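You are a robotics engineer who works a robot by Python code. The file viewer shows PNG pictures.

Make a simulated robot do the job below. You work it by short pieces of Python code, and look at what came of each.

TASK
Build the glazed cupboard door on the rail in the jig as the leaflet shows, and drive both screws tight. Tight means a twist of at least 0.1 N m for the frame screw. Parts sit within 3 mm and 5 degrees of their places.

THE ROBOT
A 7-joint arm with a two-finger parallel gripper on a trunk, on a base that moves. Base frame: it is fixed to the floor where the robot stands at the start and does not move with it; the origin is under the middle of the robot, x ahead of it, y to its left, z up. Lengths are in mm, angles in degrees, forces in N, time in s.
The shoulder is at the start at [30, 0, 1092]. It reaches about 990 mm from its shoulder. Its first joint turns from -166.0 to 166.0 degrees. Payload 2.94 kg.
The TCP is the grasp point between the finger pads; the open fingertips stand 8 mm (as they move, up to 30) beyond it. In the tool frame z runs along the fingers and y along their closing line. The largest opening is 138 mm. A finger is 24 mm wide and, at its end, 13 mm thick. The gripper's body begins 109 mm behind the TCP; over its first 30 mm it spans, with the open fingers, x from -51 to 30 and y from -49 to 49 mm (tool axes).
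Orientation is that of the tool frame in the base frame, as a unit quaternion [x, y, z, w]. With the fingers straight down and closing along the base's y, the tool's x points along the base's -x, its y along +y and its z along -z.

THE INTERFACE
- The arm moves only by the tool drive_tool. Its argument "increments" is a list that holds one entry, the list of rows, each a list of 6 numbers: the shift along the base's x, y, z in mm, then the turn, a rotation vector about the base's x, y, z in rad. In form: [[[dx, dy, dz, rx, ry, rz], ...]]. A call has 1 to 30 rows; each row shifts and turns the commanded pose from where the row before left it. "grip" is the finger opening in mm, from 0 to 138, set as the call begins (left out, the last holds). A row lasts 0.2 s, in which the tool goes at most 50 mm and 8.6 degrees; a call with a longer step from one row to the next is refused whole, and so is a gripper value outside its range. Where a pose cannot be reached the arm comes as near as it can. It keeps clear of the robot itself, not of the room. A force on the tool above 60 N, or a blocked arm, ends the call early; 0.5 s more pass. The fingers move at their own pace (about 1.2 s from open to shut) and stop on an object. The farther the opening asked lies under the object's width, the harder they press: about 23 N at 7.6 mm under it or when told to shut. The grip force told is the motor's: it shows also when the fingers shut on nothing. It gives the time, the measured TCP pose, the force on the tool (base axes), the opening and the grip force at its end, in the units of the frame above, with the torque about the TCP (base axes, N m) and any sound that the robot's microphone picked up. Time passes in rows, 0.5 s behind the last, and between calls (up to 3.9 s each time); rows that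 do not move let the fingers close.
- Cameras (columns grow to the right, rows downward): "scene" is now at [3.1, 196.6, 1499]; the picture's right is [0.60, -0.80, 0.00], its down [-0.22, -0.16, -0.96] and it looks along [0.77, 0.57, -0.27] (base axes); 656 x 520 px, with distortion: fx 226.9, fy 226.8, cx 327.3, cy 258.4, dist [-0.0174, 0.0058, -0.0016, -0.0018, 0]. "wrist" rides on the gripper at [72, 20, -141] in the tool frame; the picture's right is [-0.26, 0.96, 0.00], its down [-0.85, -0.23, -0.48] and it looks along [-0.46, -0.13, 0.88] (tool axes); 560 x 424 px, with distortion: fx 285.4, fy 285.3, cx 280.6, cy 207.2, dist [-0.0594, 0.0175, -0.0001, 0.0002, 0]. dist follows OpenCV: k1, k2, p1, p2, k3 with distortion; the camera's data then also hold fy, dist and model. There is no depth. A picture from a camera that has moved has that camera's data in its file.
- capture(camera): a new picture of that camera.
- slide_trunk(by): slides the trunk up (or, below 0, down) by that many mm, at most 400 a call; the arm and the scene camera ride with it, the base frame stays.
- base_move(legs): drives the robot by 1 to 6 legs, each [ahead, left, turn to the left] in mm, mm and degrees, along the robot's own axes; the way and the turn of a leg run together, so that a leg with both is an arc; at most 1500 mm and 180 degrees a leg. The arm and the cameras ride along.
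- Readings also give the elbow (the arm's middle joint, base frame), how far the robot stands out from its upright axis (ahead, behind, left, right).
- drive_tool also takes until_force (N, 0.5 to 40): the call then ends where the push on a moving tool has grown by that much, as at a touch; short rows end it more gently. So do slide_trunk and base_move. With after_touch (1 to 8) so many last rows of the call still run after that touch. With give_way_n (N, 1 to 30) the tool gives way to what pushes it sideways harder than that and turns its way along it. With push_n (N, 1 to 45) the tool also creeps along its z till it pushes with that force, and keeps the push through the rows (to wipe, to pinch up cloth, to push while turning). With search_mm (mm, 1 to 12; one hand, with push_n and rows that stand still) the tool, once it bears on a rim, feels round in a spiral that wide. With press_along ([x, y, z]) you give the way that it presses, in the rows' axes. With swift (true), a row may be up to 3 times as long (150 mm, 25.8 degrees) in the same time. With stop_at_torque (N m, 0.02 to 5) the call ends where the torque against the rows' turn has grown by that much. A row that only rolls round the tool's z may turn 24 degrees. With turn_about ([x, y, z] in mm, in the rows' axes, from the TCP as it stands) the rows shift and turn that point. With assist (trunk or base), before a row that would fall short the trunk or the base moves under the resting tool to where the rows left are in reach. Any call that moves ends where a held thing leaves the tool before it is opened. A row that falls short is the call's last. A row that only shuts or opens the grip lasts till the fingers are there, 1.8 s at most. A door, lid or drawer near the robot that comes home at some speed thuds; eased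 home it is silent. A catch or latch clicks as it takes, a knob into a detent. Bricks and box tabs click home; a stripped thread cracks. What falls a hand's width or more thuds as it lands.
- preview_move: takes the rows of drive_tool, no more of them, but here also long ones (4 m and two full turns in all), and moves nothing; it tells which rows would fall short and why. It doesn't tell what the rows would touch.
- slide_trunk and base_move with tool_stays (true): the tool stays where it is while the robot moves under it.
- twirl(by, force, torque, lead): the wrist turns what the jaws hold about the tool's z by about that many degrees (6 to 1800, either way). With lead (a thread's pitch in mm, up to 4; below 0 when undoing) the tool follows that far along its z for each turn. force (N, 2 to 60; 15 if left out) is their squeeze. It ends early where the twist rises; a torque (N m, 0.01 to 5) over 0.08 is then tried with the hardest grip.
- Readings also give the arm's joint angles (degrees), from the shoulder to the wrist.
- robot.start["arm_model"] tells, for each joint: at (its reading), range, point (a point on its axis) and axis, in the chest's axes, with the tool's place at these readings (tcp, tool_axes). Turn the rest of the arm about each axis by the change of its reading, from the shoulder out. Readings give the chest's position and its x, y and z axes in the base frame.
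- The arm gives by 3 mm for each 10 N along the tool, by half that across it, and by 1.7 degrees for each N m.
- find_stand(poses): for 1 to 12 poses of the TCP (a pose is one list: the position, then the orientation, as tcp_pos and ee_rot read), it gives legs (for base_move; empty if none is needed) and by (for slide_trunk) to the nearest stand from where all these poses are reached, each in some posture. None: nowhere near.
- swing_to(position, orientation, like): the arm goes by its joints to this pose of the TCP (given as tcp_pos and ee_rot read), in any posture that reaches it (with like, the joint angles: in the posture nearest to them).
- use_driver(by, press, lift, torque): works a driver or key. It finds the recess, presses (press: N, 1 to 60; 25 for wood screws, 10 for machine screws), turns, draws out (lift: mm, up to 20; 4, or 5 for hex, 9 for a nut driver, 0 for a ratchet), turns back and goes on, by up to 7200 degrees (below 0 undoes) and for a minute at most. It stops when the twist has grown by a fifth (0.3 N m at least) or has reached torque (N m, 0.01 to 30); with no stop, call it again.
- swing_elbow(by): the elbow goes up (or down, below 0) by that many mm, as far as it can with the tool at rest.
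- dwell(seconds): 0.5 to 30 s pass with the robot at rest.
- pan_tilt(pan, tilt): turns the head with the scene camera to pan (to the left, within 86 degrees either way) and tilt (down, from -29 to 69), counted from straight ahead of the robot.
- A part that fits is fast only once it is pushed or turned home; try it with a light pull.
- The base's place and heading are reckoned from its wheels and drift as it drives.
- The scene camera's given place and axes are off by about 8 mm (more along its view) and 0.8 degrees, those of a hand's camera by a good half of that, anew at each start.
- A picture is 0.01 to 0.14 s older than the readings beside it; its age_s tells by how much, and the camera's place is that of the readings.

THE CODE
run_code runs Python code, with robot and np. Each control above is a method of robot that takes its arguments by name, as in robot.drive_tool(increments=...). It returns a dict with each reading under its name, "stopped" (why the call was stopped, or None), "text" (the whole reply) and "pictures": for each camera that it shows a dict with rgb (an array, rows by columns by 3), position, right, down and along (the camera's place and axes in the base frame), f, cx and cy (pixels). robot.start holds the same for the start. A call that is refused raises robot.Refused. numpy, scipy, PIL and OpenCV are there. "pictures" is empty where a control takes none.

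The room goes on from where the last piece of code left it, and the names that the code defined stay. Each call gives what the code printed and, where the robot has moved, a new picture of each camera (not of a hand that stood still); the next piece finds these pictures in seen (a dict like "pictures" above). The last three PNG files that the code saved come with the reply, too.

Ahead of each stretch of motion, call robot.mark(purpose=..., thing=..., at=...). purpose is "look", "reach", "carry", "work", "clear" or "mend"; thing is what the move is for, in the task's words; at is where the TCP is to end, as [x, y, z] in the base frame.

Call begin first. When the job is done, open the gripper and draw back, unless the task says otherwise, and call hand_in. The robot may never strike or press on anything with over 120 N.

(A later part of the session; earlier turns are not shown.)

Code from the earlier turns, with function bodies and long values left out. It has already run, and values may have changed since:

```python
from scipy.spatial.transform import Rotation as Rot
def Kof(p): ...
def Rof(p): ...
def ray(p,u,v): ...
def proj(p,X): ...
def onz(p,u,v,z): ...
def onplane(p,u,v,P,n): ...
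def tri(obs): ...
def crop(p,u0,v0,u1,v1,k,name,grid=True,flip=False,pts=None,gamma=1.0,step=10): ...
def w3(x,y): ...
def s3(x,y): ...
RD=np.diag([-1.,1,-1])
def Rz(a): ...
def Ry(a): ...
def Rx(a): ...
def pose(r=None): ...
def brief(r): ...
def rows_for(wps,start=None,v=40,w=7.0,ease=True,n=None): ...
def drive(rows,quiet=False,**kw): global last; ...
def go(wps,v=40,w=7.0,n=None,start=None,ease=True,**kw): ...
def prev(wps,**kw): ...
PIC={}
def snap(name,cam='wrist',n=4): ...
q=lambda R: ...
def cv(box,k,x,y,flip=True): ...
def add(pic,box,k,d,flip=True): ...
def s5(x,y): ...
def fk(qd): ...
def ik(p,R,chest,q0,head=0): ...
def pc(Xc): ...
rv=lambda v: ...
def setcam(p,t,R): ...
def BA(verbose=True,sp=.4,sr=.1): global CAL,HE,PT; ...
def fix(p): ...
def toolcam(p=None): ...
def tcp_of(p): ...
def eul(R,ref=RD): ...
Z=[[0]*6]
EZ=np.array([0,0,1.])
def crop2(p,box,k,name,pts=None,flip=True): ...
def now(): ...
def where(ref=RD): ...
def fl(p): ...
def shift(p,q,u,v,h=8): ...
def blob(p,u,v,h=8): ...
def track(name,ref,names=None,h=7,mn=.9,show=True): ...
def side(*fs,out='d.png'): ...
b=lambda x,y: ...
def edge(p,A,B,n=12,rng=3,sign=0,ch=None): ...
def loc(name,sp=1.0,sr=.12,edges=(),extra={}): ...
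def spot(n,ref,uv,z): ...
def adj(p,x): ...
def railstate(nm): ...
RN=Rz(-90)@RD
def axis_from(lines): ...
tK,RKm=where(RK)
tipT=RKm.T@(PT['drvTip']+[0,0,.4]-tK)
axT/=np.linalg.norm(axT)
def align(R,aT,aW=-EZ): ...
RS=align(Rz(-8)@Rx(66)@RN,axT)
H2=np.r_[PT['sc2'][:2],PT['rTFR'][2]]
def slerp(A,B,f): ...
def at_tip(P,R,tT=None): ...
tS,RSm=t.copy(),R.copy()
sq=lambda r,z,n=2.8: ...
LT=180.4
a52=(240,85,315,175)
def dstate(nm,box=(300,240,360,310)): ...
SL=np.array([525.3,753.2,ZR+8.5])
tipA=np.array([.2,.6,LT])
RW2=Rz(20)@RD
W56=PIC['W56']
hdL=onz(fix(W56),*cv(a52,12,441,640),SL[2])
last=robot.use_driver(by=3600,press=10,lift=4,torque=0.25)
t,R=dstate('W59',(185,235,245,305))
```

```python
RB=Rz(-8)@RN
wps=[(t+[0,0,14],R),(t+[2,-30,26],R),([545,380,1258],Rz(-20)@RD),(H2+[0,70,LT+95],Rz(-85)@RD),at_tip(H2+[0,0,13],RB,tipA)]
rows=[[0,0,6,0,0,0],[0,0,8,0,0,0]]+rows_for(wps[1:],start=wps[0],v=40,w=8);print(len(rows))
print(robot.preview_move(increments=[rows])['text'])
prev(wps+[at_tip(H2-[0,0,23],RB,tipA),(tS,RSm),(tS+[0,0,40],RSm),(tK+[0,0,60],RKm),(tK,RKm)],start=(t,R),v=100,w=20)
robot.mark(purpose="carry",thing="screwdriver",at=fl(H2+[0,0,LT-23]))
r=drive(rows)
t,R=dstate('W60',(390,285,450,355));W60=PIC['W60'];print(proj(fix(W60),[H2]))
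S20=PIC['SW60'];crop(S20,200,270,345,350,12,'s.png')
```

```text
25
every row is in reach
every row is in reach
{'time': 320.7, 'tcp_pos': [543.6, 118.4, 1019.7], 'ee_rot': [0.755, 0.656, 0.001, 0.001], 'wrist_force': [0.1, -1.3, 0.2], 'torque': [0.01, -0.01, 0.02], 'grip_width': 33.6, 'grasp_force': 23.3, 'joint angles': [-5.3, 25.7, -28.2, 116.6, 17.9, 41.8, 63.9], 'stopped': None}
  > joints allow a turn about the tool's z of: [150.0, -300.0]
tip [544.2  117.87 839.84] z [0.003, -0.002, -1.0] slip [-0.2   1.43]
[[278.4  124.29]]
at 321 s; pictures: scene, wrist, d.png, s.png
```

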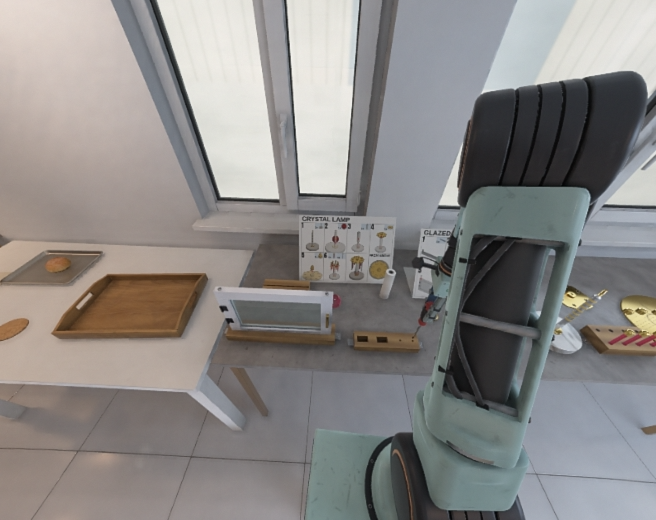

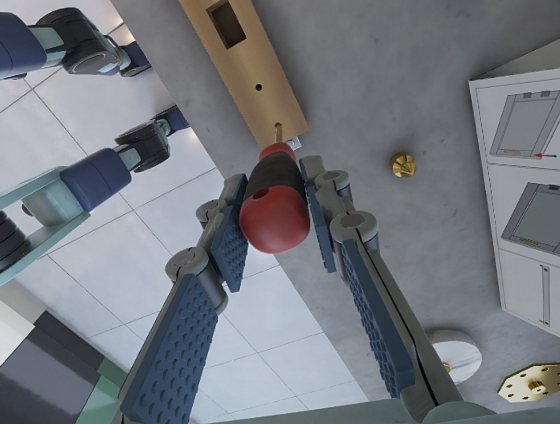

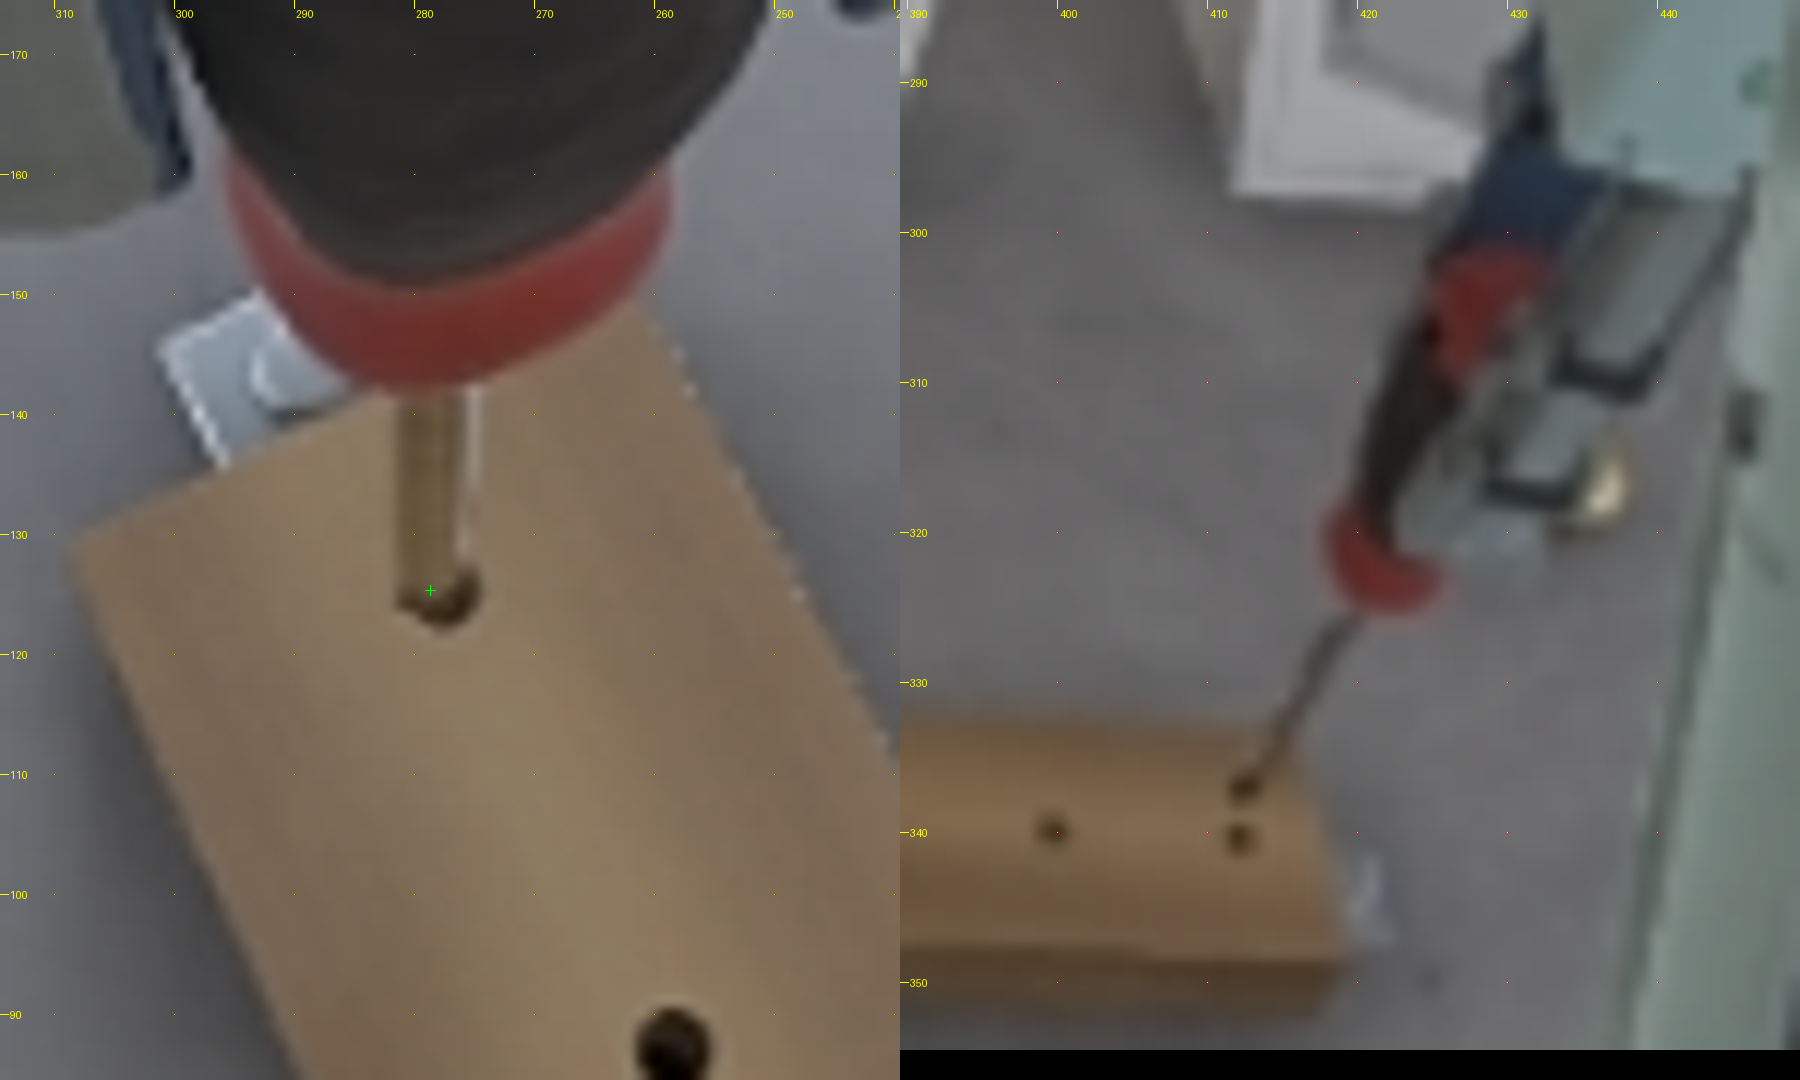

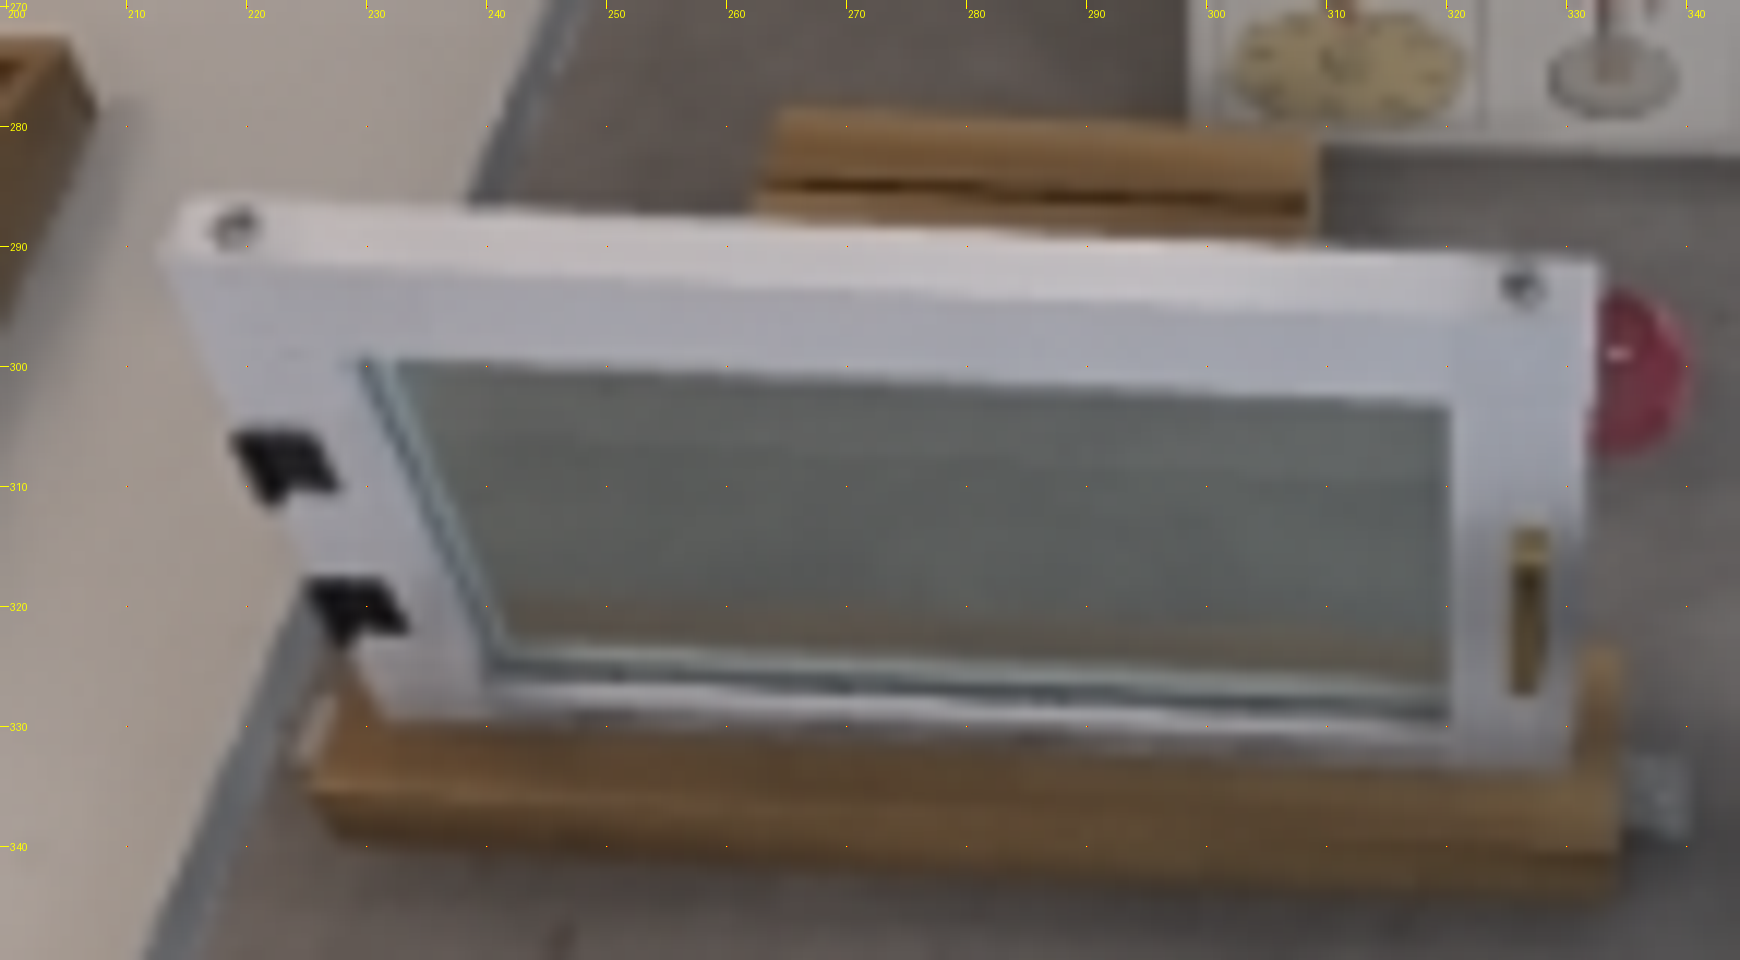

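```python
print(t, R@tipA+t)
print(onz(fix(W60),*cv(a52,12,444,594),H2[2])-(t+R@tipA))
print(onz(fix(W60),*cv(a52,12,673,1047),H2[2]), PT['H1'], H2)
print(tS,RSm,tK,RKm,tipT,axT,RS)
print(PT)
```

```text
[ 543.1   118.06 1020.24] [544.2  117.87 839.84]
[ -2.    -1.43 -10.43]
[539.5  160.71 829.41] [540.69 161.59 829.41] [543.44 116.77 829.41]
[539.9   99.99 980.01] [[ 0.05  0.99  0.13]
 [ 0.4  -0.14  0.91]
 [ 0.91  0.01 -0.4 ]] [ 647.96 -100.32  834.04] [[-0.05  1.    0.02]
 [ 0.94  0.06 -0.34]
 [-0.34  0.   -0.94]] [-152.58   -0.43   86.36] [-0.91 -0.    0.4 ] [[ 0.05  0.99  0.13]
 [ 0.4  -0.14  0.91]
 [ 0.91  0.   -0.4 ]]
{'hiHole': array([532.38, 296.37, 975.84]), 'haHole': array([536.6 , 226.42, 975.94]), 'sc1': array([540.69, 161.59, 853.84]), 'sc2': array([543.44, 116.77, 853.82]), 'rTFL': array([501.  , 324.15, 829.76]), 'rBFL': array([500.98, 324.01, 801.12]), 'rTFR': array([514.75,  95.38, 829.41]), 'rBFR': array([514.51,  95.12, 801.21]), 'rTBL': array([560.1 , 327.69, 829.65]), 'jBFR': array([511.62, 394.96, 801.49]), 'jTFR': array([511.52, 394.87, 833.48]), 'jTBR': array([581.01, 399.11, 833.59]), 'jTab': array([548.02, 385.13, 806.38]), 'fin': array([666.6 ,   6.15, 840.25]), 'p1TR': array([522.35, 291.66, 941.28]), 'p1BR': array([521.58, 291.66, 914.7 ]), 'p2TR': array([522.18, 291.72, 871.78]), 'p2BR': array([521.4 , 291.58, 844.81]), 'hiFL': array([521.26, 313.26, 975.81]), 'hiBL': array([541.12, 314.65, 975.61]), 'haFR': array([527.57, 208.15, 976.19]), 'haBR': array([547.66, 208.81, 975.69]), 'railBR': array([555.3 , 412.48, 848.15]), 'railFR': array([535.27, 411.28, 848.33]), 'rTab': array([529.93, 337.99, 806.12]), 'tenR': array([545.05, 425.79, 880.1 ]), 'rTBR': array([573.79,  98.6 , 829.68]), 'hiBR': array([543.15, 278.81, 975.89]), 'haFL': array([525.98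, 243.89, 975.84]), 'hiFR': array([523.57, 277.79, 975.79]), 'haBL': array([545.32, 244.82, 975.83]), 'gTR': array([753.57, 474.16, 990.51]), 'grTFR': array([714.16, 522.09, 831.46]), 'grBFR': array([714.77, 523.09, 801.24]), 'grTBR': array([784.03, 527.74, 831.29]), 'tube': array([762.69, 195.34, 948.94]), 'crys': array([859.72, 221.79, 862.13]), 'drvHole': array([650.33, -83.27, 831.44]), 'leafBL': array([761.9 ,  72.52, 802.77]), 'gBR': array([751.66, 473.62, 808.69]), 'grTFL': array([702.55, 721.97, 831.41]), 'grBFL': array([702.13, 721.69, 801.21]), 'leafTL': array([ 913.49,   81.12, 1064.8 ]), 'leaf2TR': array([ 981.09,  173.  , 1064.94]), 'grvFR': array([540.73, 439.86, 848.17]), 'jTBL': array([557.9 , 788.1 , 833.23]), 'railFL': array([514.07, 770.71, 848.25]), 'grvFL': array([522.94, 742.99, 848.22]), 'jTabL': array([522.7 , 798.09, 806.26]), 'jTFL': array([488.28, 783.85, 833.57]), 'gTL': array([734.32, 775.65, 990.56]), 'gBL': array([732.79, 773.81, 808.66]), 'grTBL': array([772.17, 726.6 , 831.28]), 'RHole': array([ 545.04,  429.32, 1015.61]), 'LBL': array([ 533.74,  771.66, 1015.67]), 'LinF': array([516.9 , 734.29, 848.35]), 'LFL': array([ 513.92,  770.48, 1015.58]), 'tHole': array([ 494.84, -164.87,  835.61]), 'tFL': array([ 483.47, -147.61,  835.67]), 'tBL': array([ 503.71, -146.17,  835.62]), 'drvTip': array([ 657.78, -273.04,  805.18]), 'drvBlk': array([ 656.37, -257.95,  807.84]), 'st1': array([ 535.99, -394.08,  800.09]), 'H2': array([543.44, 116.77, 829.41]), 'H1': array([540.69, 161.59, 829.41])}
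at 321 s; pictures: none, as the robot has not moved
```

```python
print(proj(fix(W60),t+R@tipA))
r=drive([[-1.6,-1.4,-3,0,0,0],[0,0,-3,0,0,0]],until_force=4)
W61=snap('W61');t,R=tcp_of(fix(W61));print(t,t+R@tipA,eul(R,RB))
crop(W61,*a52,12,'a.png',flip=True,pts=[proj(fix(W61),t+R@tipA)])
```

```text
[[278.61 125.27]]
{'time': 321.4, 'tcp_pos': [542.8, 117.6, 1014.1], 'ee_rot': [0.755, 0.656, 0.001, 0.001], 'wrist_force': [-0.2, 0.1, -1.7], 'torque': [-0.01, 0.0, 0.04], 'grip_width': 33.6, 'grasp_force': 22.6, 'joint angles': [-4.8, 26.2, -27.8, 117.0, 18.5, 40.9, 63.3], 'stopped': None}
  > joints allow a turn about the tool's z of: [150.0, -300.0]
[ 542.22  117.7  1013.46] [542.97 117.62 833.06] [-0.06 -0.04  0.08]
Traceback (most recent call last):
  File "code83", line 4, in <module>
    crop(W61,*a52,12,'a.png',flip=True,pts=[proj(fix(W61),t+R@tipA)])
    ~~~~^^^^^^^^^^^^^^^^^^^^^^^^^^^^^^^^^^^^^^^^^^^^^^^^^^^^^^^^^^^^^
  File "code2", line 41, in crop
    for u,v in pts:
        ^^^
ValueError: not enough values to unpack (expected 2, got 1)
at 321 s; pictures: scene, wrist
```

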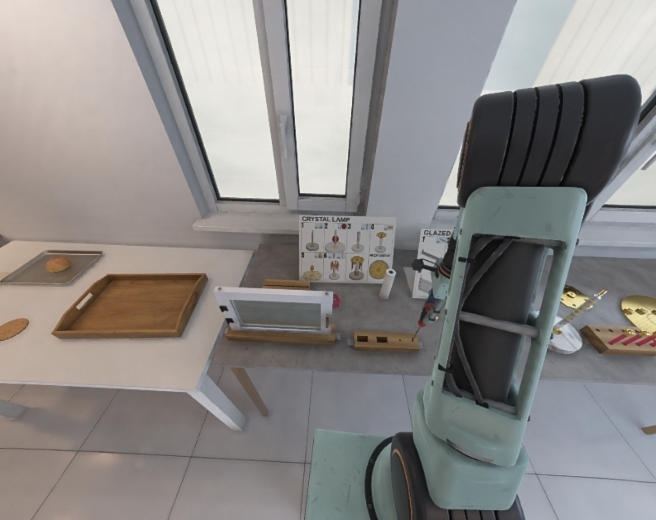

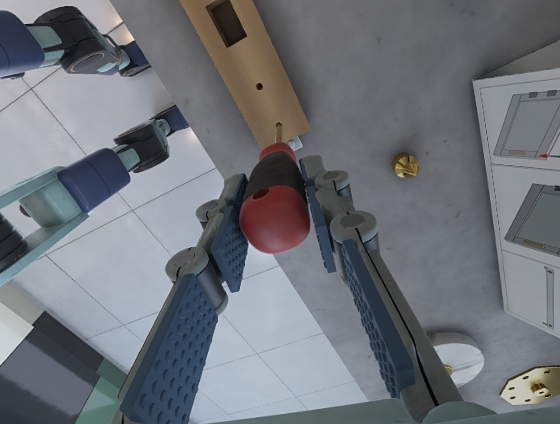

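```python
tp=t+R@tipA
crop(W61,*a52,12,'a.png',flip=True,pts=np.r_[proj(fix(W61),tp),proj(fix(W61),[tp[0],tp[1],H2[2]])])
b61=(262,110,297,145)
crop(W61,*b61,26,'b.png',flip=True,pts=np.r_[proj(fix(W61),tp),proj(fix(W61),[tp[0],tp[1],H2[2]])])
```

```text
at 321 s; pictures: a.png, b.png
```

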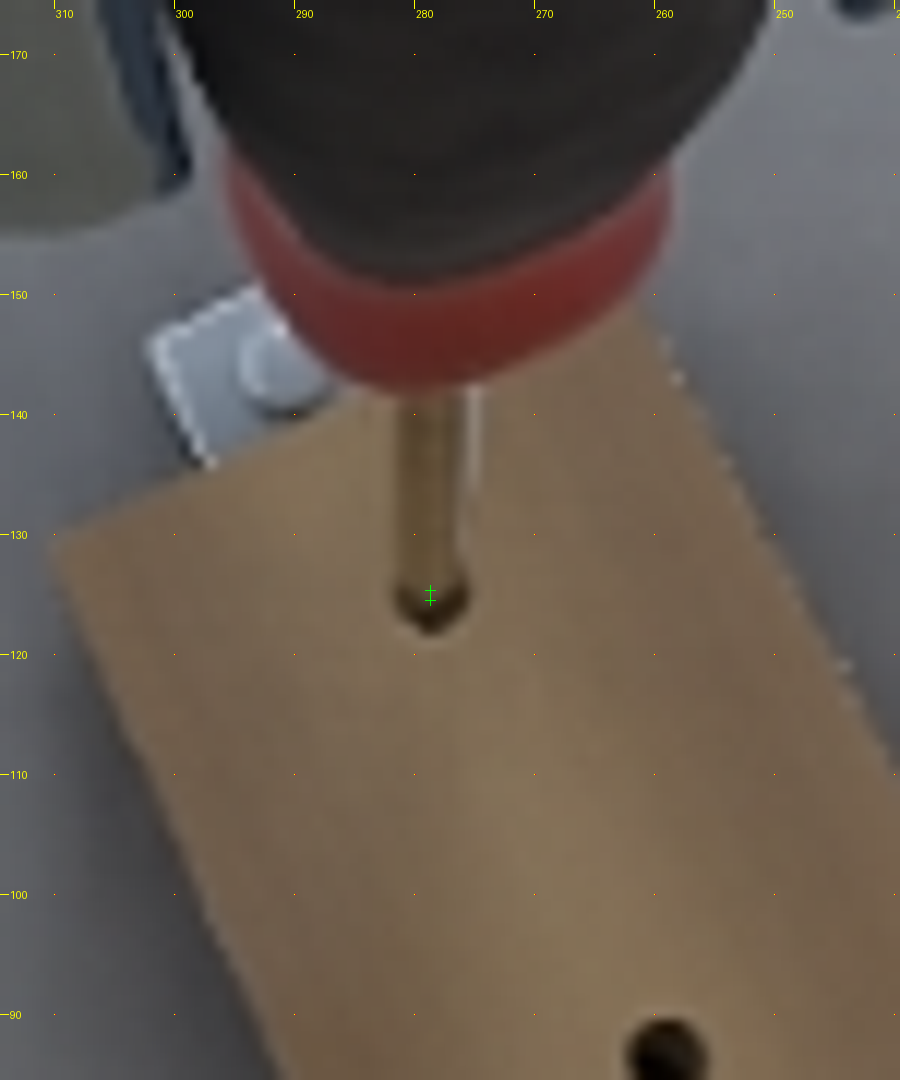

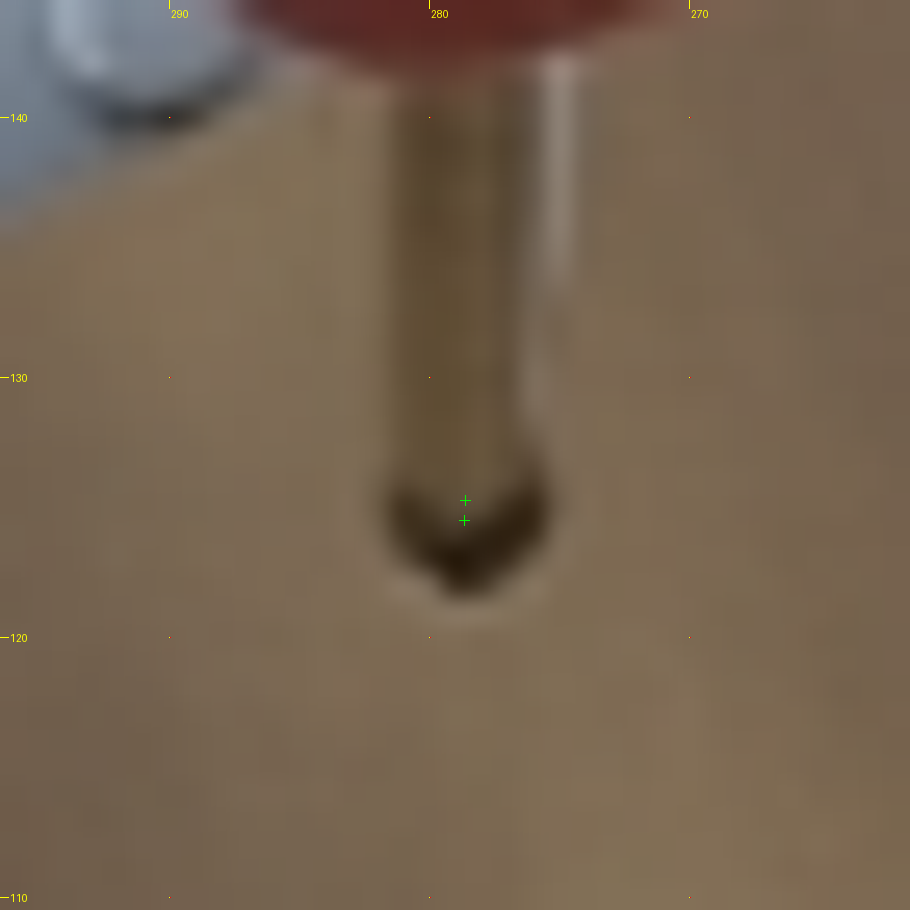

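```python
rows=[[0,-.2,-2,0,0,0]]+[[0,0,-2,0,0,0]]*3+[[0,0,-4,0,0,0]]*3+[[0,0,-2,0,0,0]]*2+[[0,0,-1.5,0,0,0]]*4
r=drive(rows,until_force=3.5)
W62=snap('W62');t,R=tcp_of(fix(W62));print(t,t+R@tipA,eul(R,RB))
crop(W62,*a52,12,'a.png',flip=True)
```

```text
{'time': 324.5, 'tcp_pos': [542.7, 117.0, 985.0], 'ee_rot': [0.754, 0.657, 0.001, -0.003], 'wrist_force': [1.1, 0.0, -0.3], 'torque': [0.01, 0.02, -0.03], 'grip_width': 33.6, 'grasp_force': 22.9, 'joint angles': [-2.7, 29.9, -25.6, 117.4, 21.2, 37.3, 60.7], 'stopped': None}
  > joints allow a turn about the tool's z of: [150.0, -300.0]
[543.73 115.37 985.78] [544.27 116.35 805.39] [0.28 0.02 0.21]
at 324 s; pictures: scene, wrist, a.png
```

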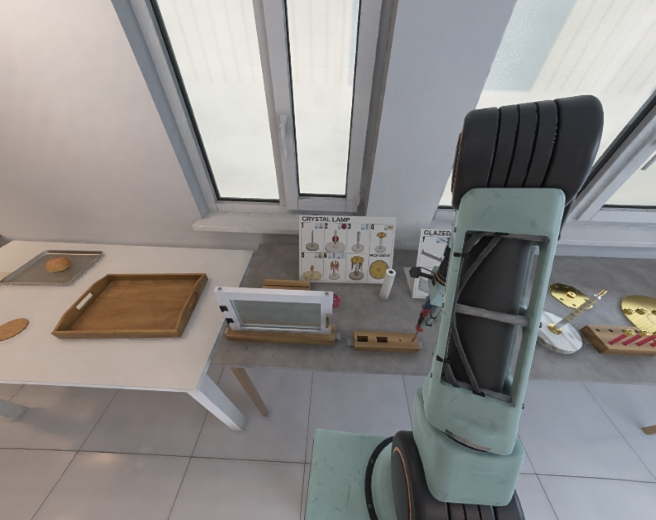

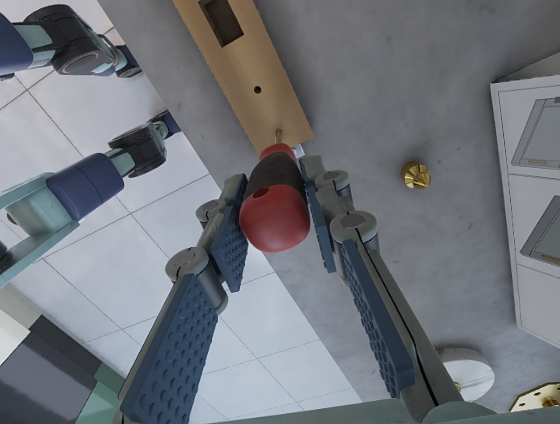

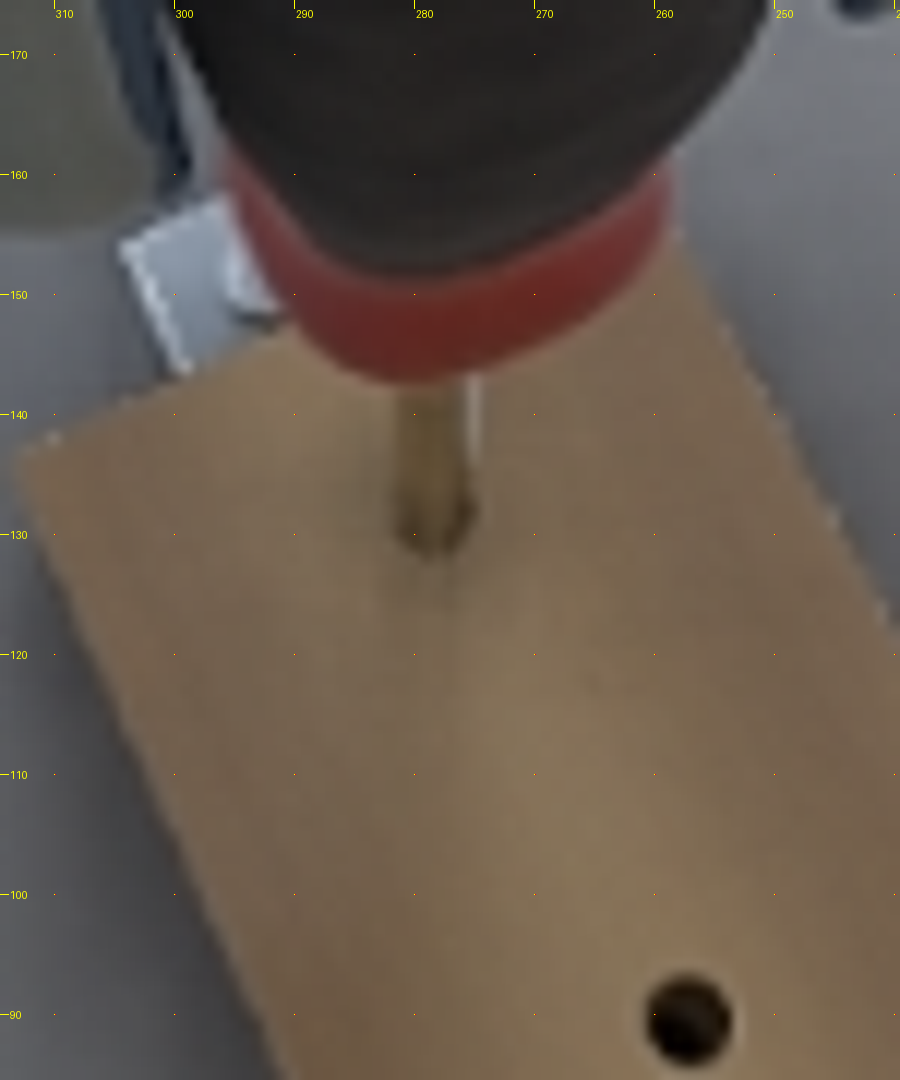

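```python
robot.mark(purpose="reach",thing="screwdriver",at=[float(x) for x in tS])
r=drive(Z,grip=60)
W63=snap('W63');t,R=tcp_of(fix(W63));print(t,eul(R,RB))
bb=(200,110,360,280)
crop(W62,*bb,5,'a.png',flip=True);crop(W63,*bb,5,'b.png',flip=True)
```

```text
{'time': 325.2, 'tcp_pos': [542.8, 117.0, 985.0], 'ee_rot': [0.754, 0.657, 0.002, -0.002], 'wrist_force': [0.8, 0.2, 0.3], 'torque': [-0.01, 0.04, -0.01], 'grip_width': 59.8, 'grasp_force': 0.0, 'joint angles': [-2.7, 29.8, -25.6, 117.4, 21.2, 37.2, 60.7], 'stopped': None}
  > mean force: [-0.26, 0.31, 0.19]
  > joints allow a turn about the tool's z of: [150.0, -300.0]
[543.77 115.27 985.77] [0.28 0.01 0.22]
at 325 s; pictures: scene, wrist, a.png, b.png
```

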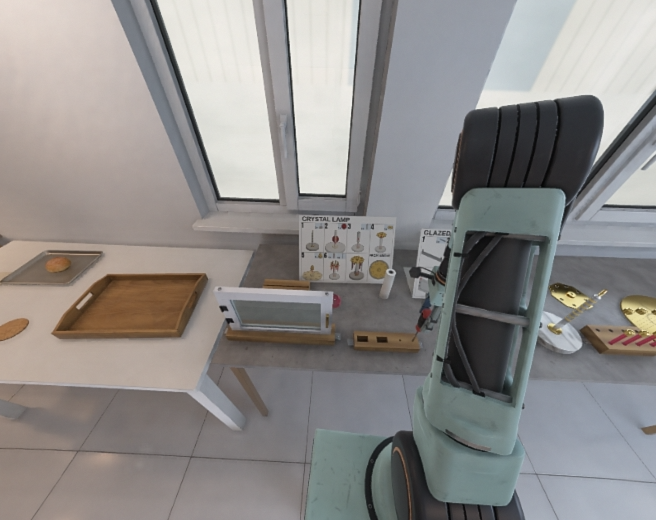

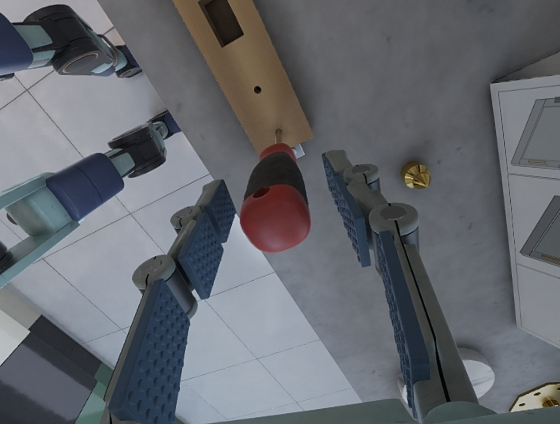

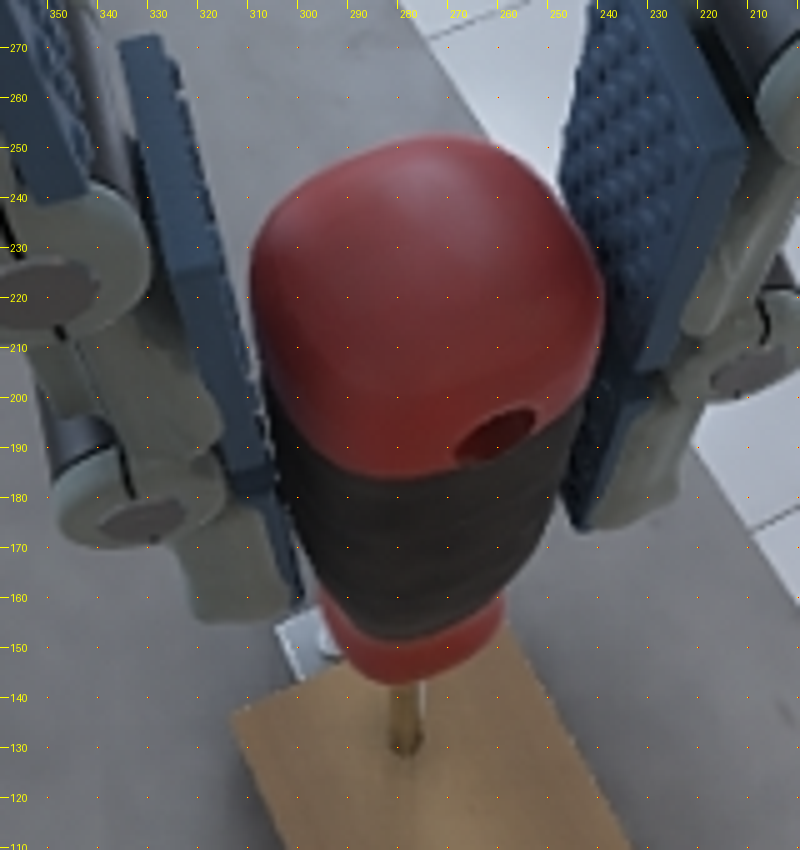

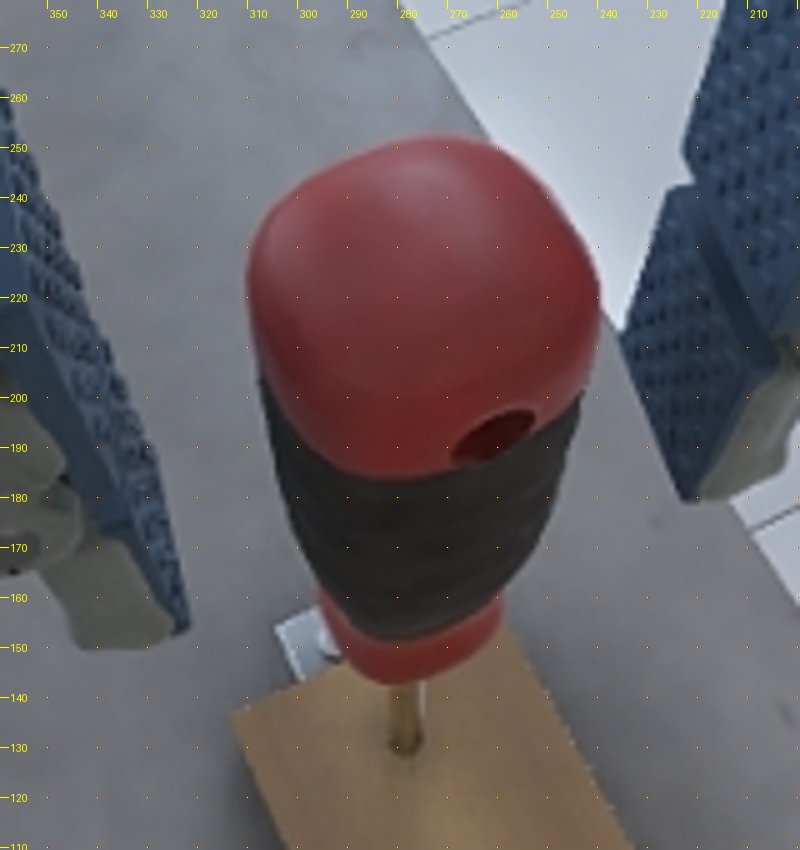

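```python
tip0=t+R@tipA
Hp=tip0+168*EZ
tE,RE=at_tip(tip0,RS)
h0=R.T@(Hp-t);h1=RE.T@(Hp-tE);print(h0,h1,tE)
wps=[]
for f in (.25,.5,.75,1):
    Rf=slerp(R,RE,f);wps.append((Hp-Rf@(h0+(h1-h0)*f),Rf))
prev(wps,start=(t,R))
```

```text
[ 1.    0.46 12.4 ] [ 1.06  0.35 18.41] [541.58  99.22 979.85]
every row is in reach
at 325 s; pictures: scene, wrist
```

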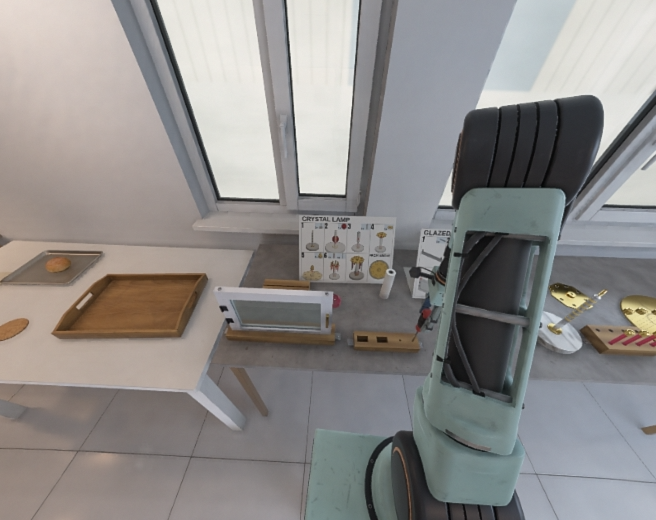

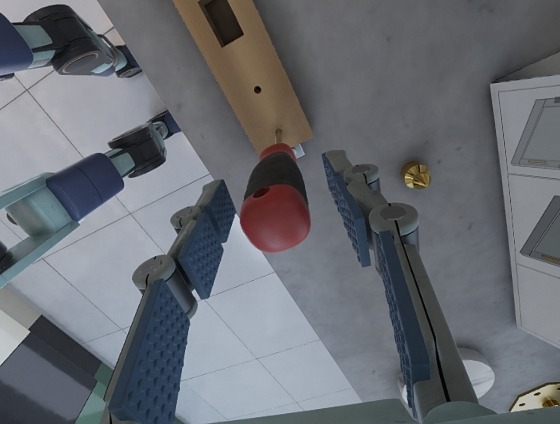

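```python
r=go(wps,start=(t,R),w=6)
W64=snap('W64');t,R=tcp_of(fix(W64));print(t,eul(R,RS),t+R@tipT)
print([k for k in PIC if abs(PIC[k]['grip']-33.6)<1.5])
for k in PIC:
    p=PIC[k]
    if k[0]=='W' and np.degrees(Rot.from_matrix(p['R']@RS.T).magnitude())<5: print(k,p['tcp'],p['grip'])
```

```text
{'time': 328.1, 'tcp_pos': [539.7, 100.3, 980.5], 'ee_rot': [0.633, 0.55, 0.414, -0.356], 'wrist_force': [0.2, -0.8, 0.1], 'torque': [-0.01, -0.01, -0.01], 'grip_width': 59.8, 'grasp_force': 0.1, 'joint angles': [44.8, 60.1, -3.7, 88.6, 47.4, 89.2, 21.9], 'stopped': None}
  > joints allow a turn about the tool's z of: [160.0, -270.0]
[540.58 100.16 979.84] [-0.13 -0.02 -0.04] [543.44 116.8  805.33]
Traceback (most recent call last):
  File "code88", line 3, in <module>
    print([k for k in PIC if abs(PIC[k]['grip']-33.6)<1.5])
                                 ~~~~~~^^^^^^^^
KeyError: 'grip'
at 328 s; pictures: scene, wrist
```

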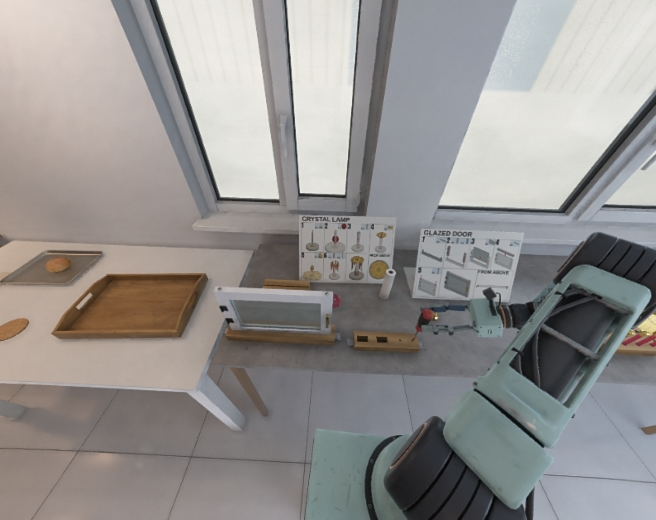

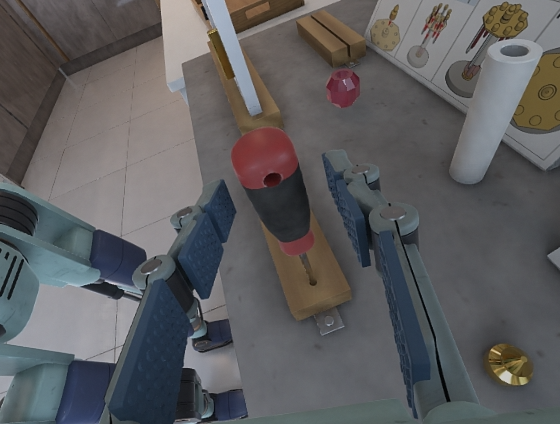

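```python
ks=[]
for k in PIC:
    p=PIC[k]
    if k[0]=='W' and 'R' in p and 'grip' in p and np.degrees(Rot.from_matrix(p['R']@RS.T).magnitude())<6: print(k,p['tcp'],p['grip']);ks.append(k)
bb=(190,110,370,300)
crop(W64,*bb,5,'b.png')
held=[k for k in ks if PIC[k]['grip']<40]
crop(PIC[held[-1]],*bb,5,'a.png')
```

```text
W47 [ 542.4  100.5 1016.5] 33.6
W48 [540.1  98.7 981.7] 33.6
W49 [540.2  98.7 981.8] 63.4
W64 [539.7 100.3 980.5] 59.8
at 328 s; pictures: b.png, a.png
```

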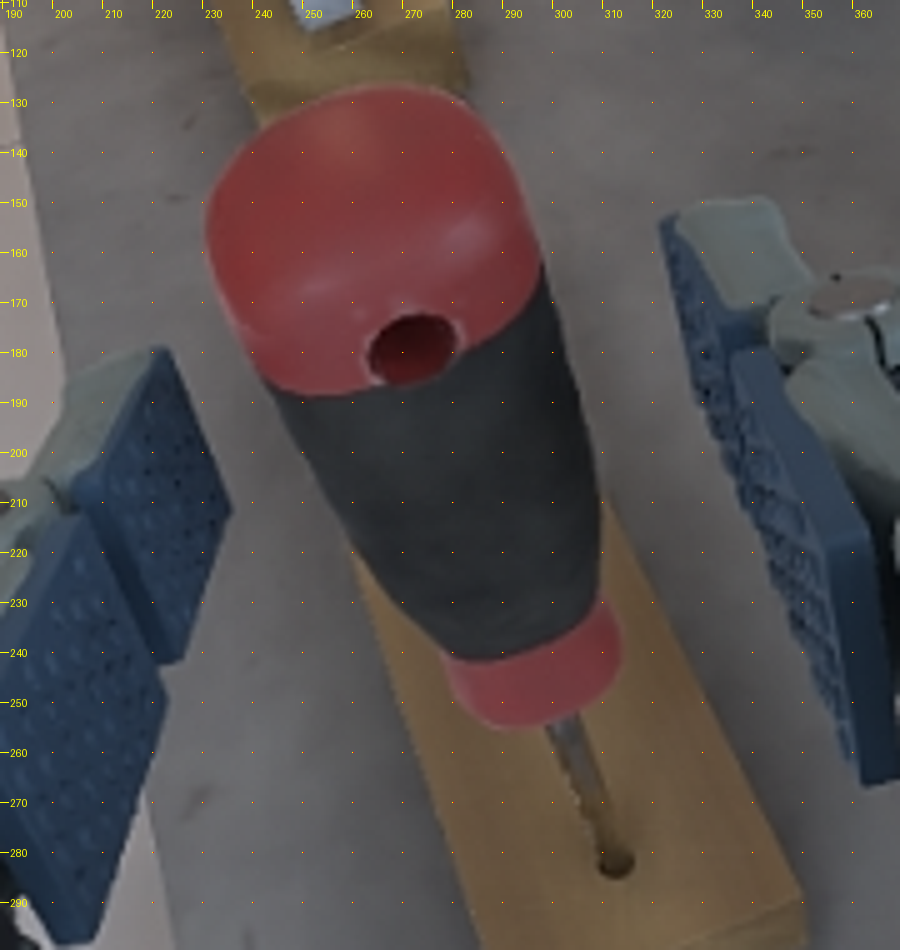

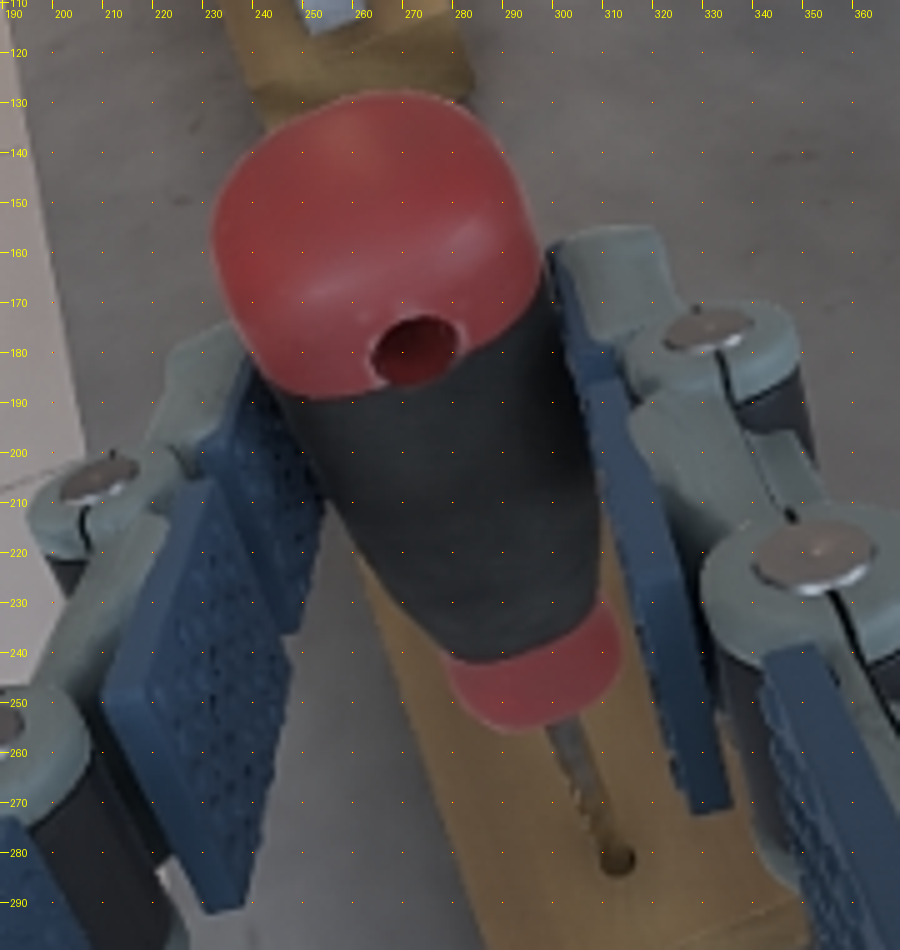

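```python
r=drive(Z,grip=0)
W65=snap('W65');t,R=tcp_of(fix(W65));print(t,eul(R,RS),t+R@tipT)
crop(W65,*bb,5,'b.png')
back=[at_tip([552,60,858],slerp(RKm,RS,.88)),at_tip([585,-75,865],slerp(RKm,RS,.55)),at_tip([625,-190,860],slerp(RKm,RS,.25)),(tK+[0,0,35],RKm)]
for p_,R_ in back: print(p_,p_+R_@tipT,R_[:,2])
print(tK+RKm@tipT, RKm@axT)
prev([(t+[0,0,36],R)]+back+[(tK,RKm)],start=(t,R))
```

```text
{'time': 328.9, 'tcp_pos': [540.7, 101.0, 979.5], 'ee_rot': [0.633, 0.549, 0.414, -0.355], 'wrist_force': [-0.4, 0.5, 0.2], 'torque': [0.02, 0.04, 0.0], 'grip_width': 33.2, 'grasp_force': 23.0, 'joint angles': [44.9, 60.1, -3.7, 88.7, 47.4, 89.1, 21.8], 'stopped': None}
  > mean force: [0.25, 0.34, -0.03]
  > joints allow a turn about the tool's z of: [160.0, -270.0]
[539.22 100.99 978.12] [-0.03 -0.08 -0.21] [542.31 117.94 803.64]
[ 550.56   74.58 1032.71] [552.  60. 858.] [ 0.11  0.82 -0.56]
[ 584.07   21.13 1011.62] [585. -75. 865.] [ 0.06  0.46 -0.89]
[620.54 -39.57 949.96] [ 625. -190.  860.] [ 0.03  0.02 -1.  ]
[ 647.96 -100.32  869.04] [ 657.78 -273.04  840.58] [ 0.02 -0.34 -0.94]
[ 657.78 -273.04  805.58] [ 0.05 -1.   -0.06]
every row is in reach
at 329 s; pictures: scene, wrist, b.png
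```

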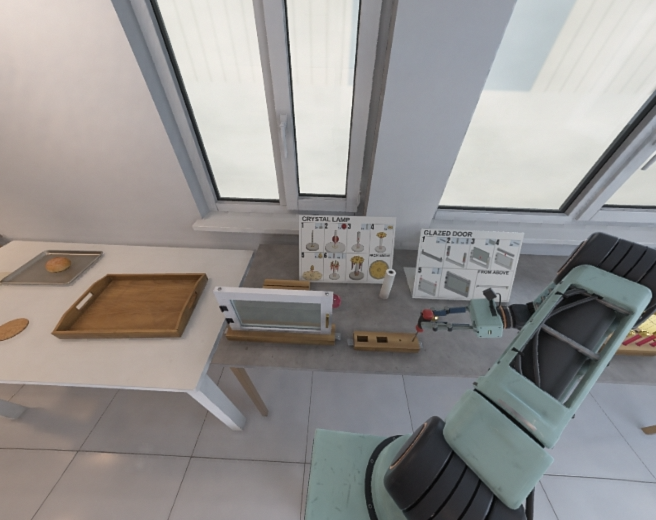

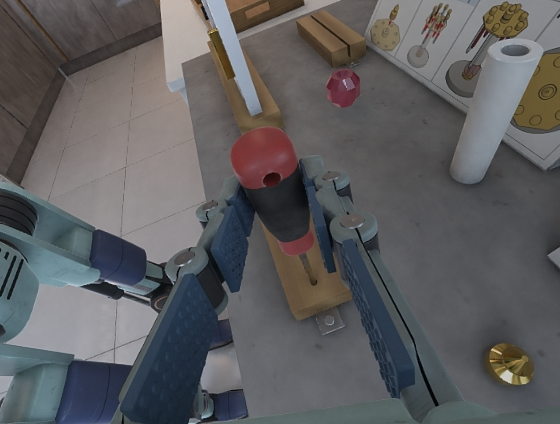

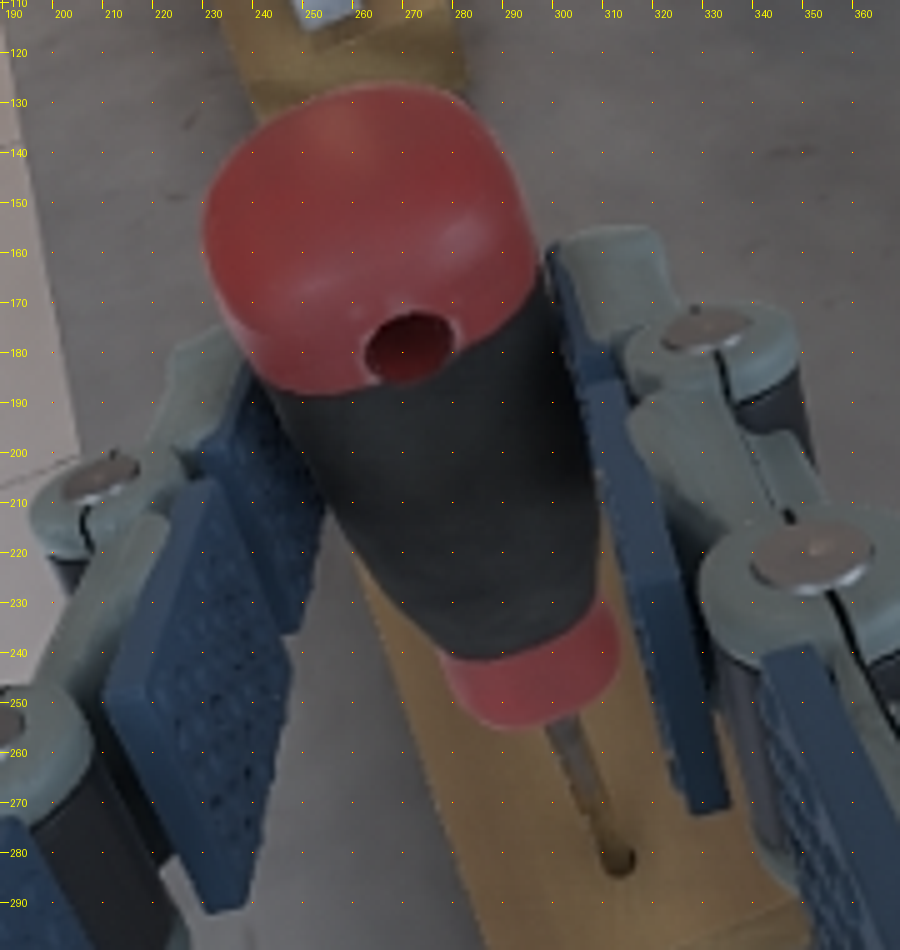

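```python
robot.mark(purpose="carry",thing="screwdriver",at=[float(x) for x in tK])
r=drive([[0,0,5,0,0,0]]*8,until_force=9)
if not r['stopped']:
    t,R=now();print(t,t+R@tipT)
    r=go(back,start=(t,R),v=30,w=6.5)
W66=snap('W66');t,R=tcp_of(fix(W66));print(t,eul(R,RKm),t+R@tipT)
crop(W66,*bb,5,'b.png',pts=proj(fix(W66),t+R@tipT))
for k in PIC:
    p=PIC[k]
    if k[0]=='W' and 'R' in p and 'grip' in p and np.degrees(Rot.from_matrix(p['R']@RKm.T).magnitude())<6: print(k,p['tcp'],p['grip'])
```

```text
{'time': 330.9, 'tcp_pos': [540.8, 100.9, 1019.8], 'ee_rot': [0.633, 0.55, 0.414, -0.355], 'wrist_force': [-0.9, -0.2, -1.0], 'torque': [-0.02, 0.0, 0.01], 'grip_width': 33.2, 'grasp_force': 22.6, 'joint angles': [44.7, 55.0, -3.8, 90.7, 47.1, 91.1, 24.0], 'stopped': None}
  > joints allow a turn about the tool's z of: [160.0, -270.0]
[ 540.11   99.55 1018.66] [543.16 115.9  844.13]
{'time': 334.4, 'tcp_pos': [646.8, -98.6, 869.8], 'ee_rot': [0.677, 0.715, -0.117, 0.128], 'wrist_force': [-0.6, 0.3, -0.6], 'torque': [0.05, 0.01, 0.0], 'grip_width': 33.2, 'grasp_force': 22.5, 'joint angles': [7.3, 62.9, -30.6, 84.3, 18.7, 28.7, 50.5], 'stopped': None}
  > joints allow a turn about the tool's z of: [150.0, -280.0]
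[647.1  -97.86 869.11] [ 0.13 -0.26 -0.02] [ 656.99 -270.52  840.29]
W44 [648.8 -99.7 907.7] 53.9
W45 [649.2 -99.7 833.7] 53.9
W46 [649.1 -99.6 833.7] 33.6
W66 [646.8 -98.6 869.8] 33.2
at 334 s; pictures: scene, wrist, b.png
```

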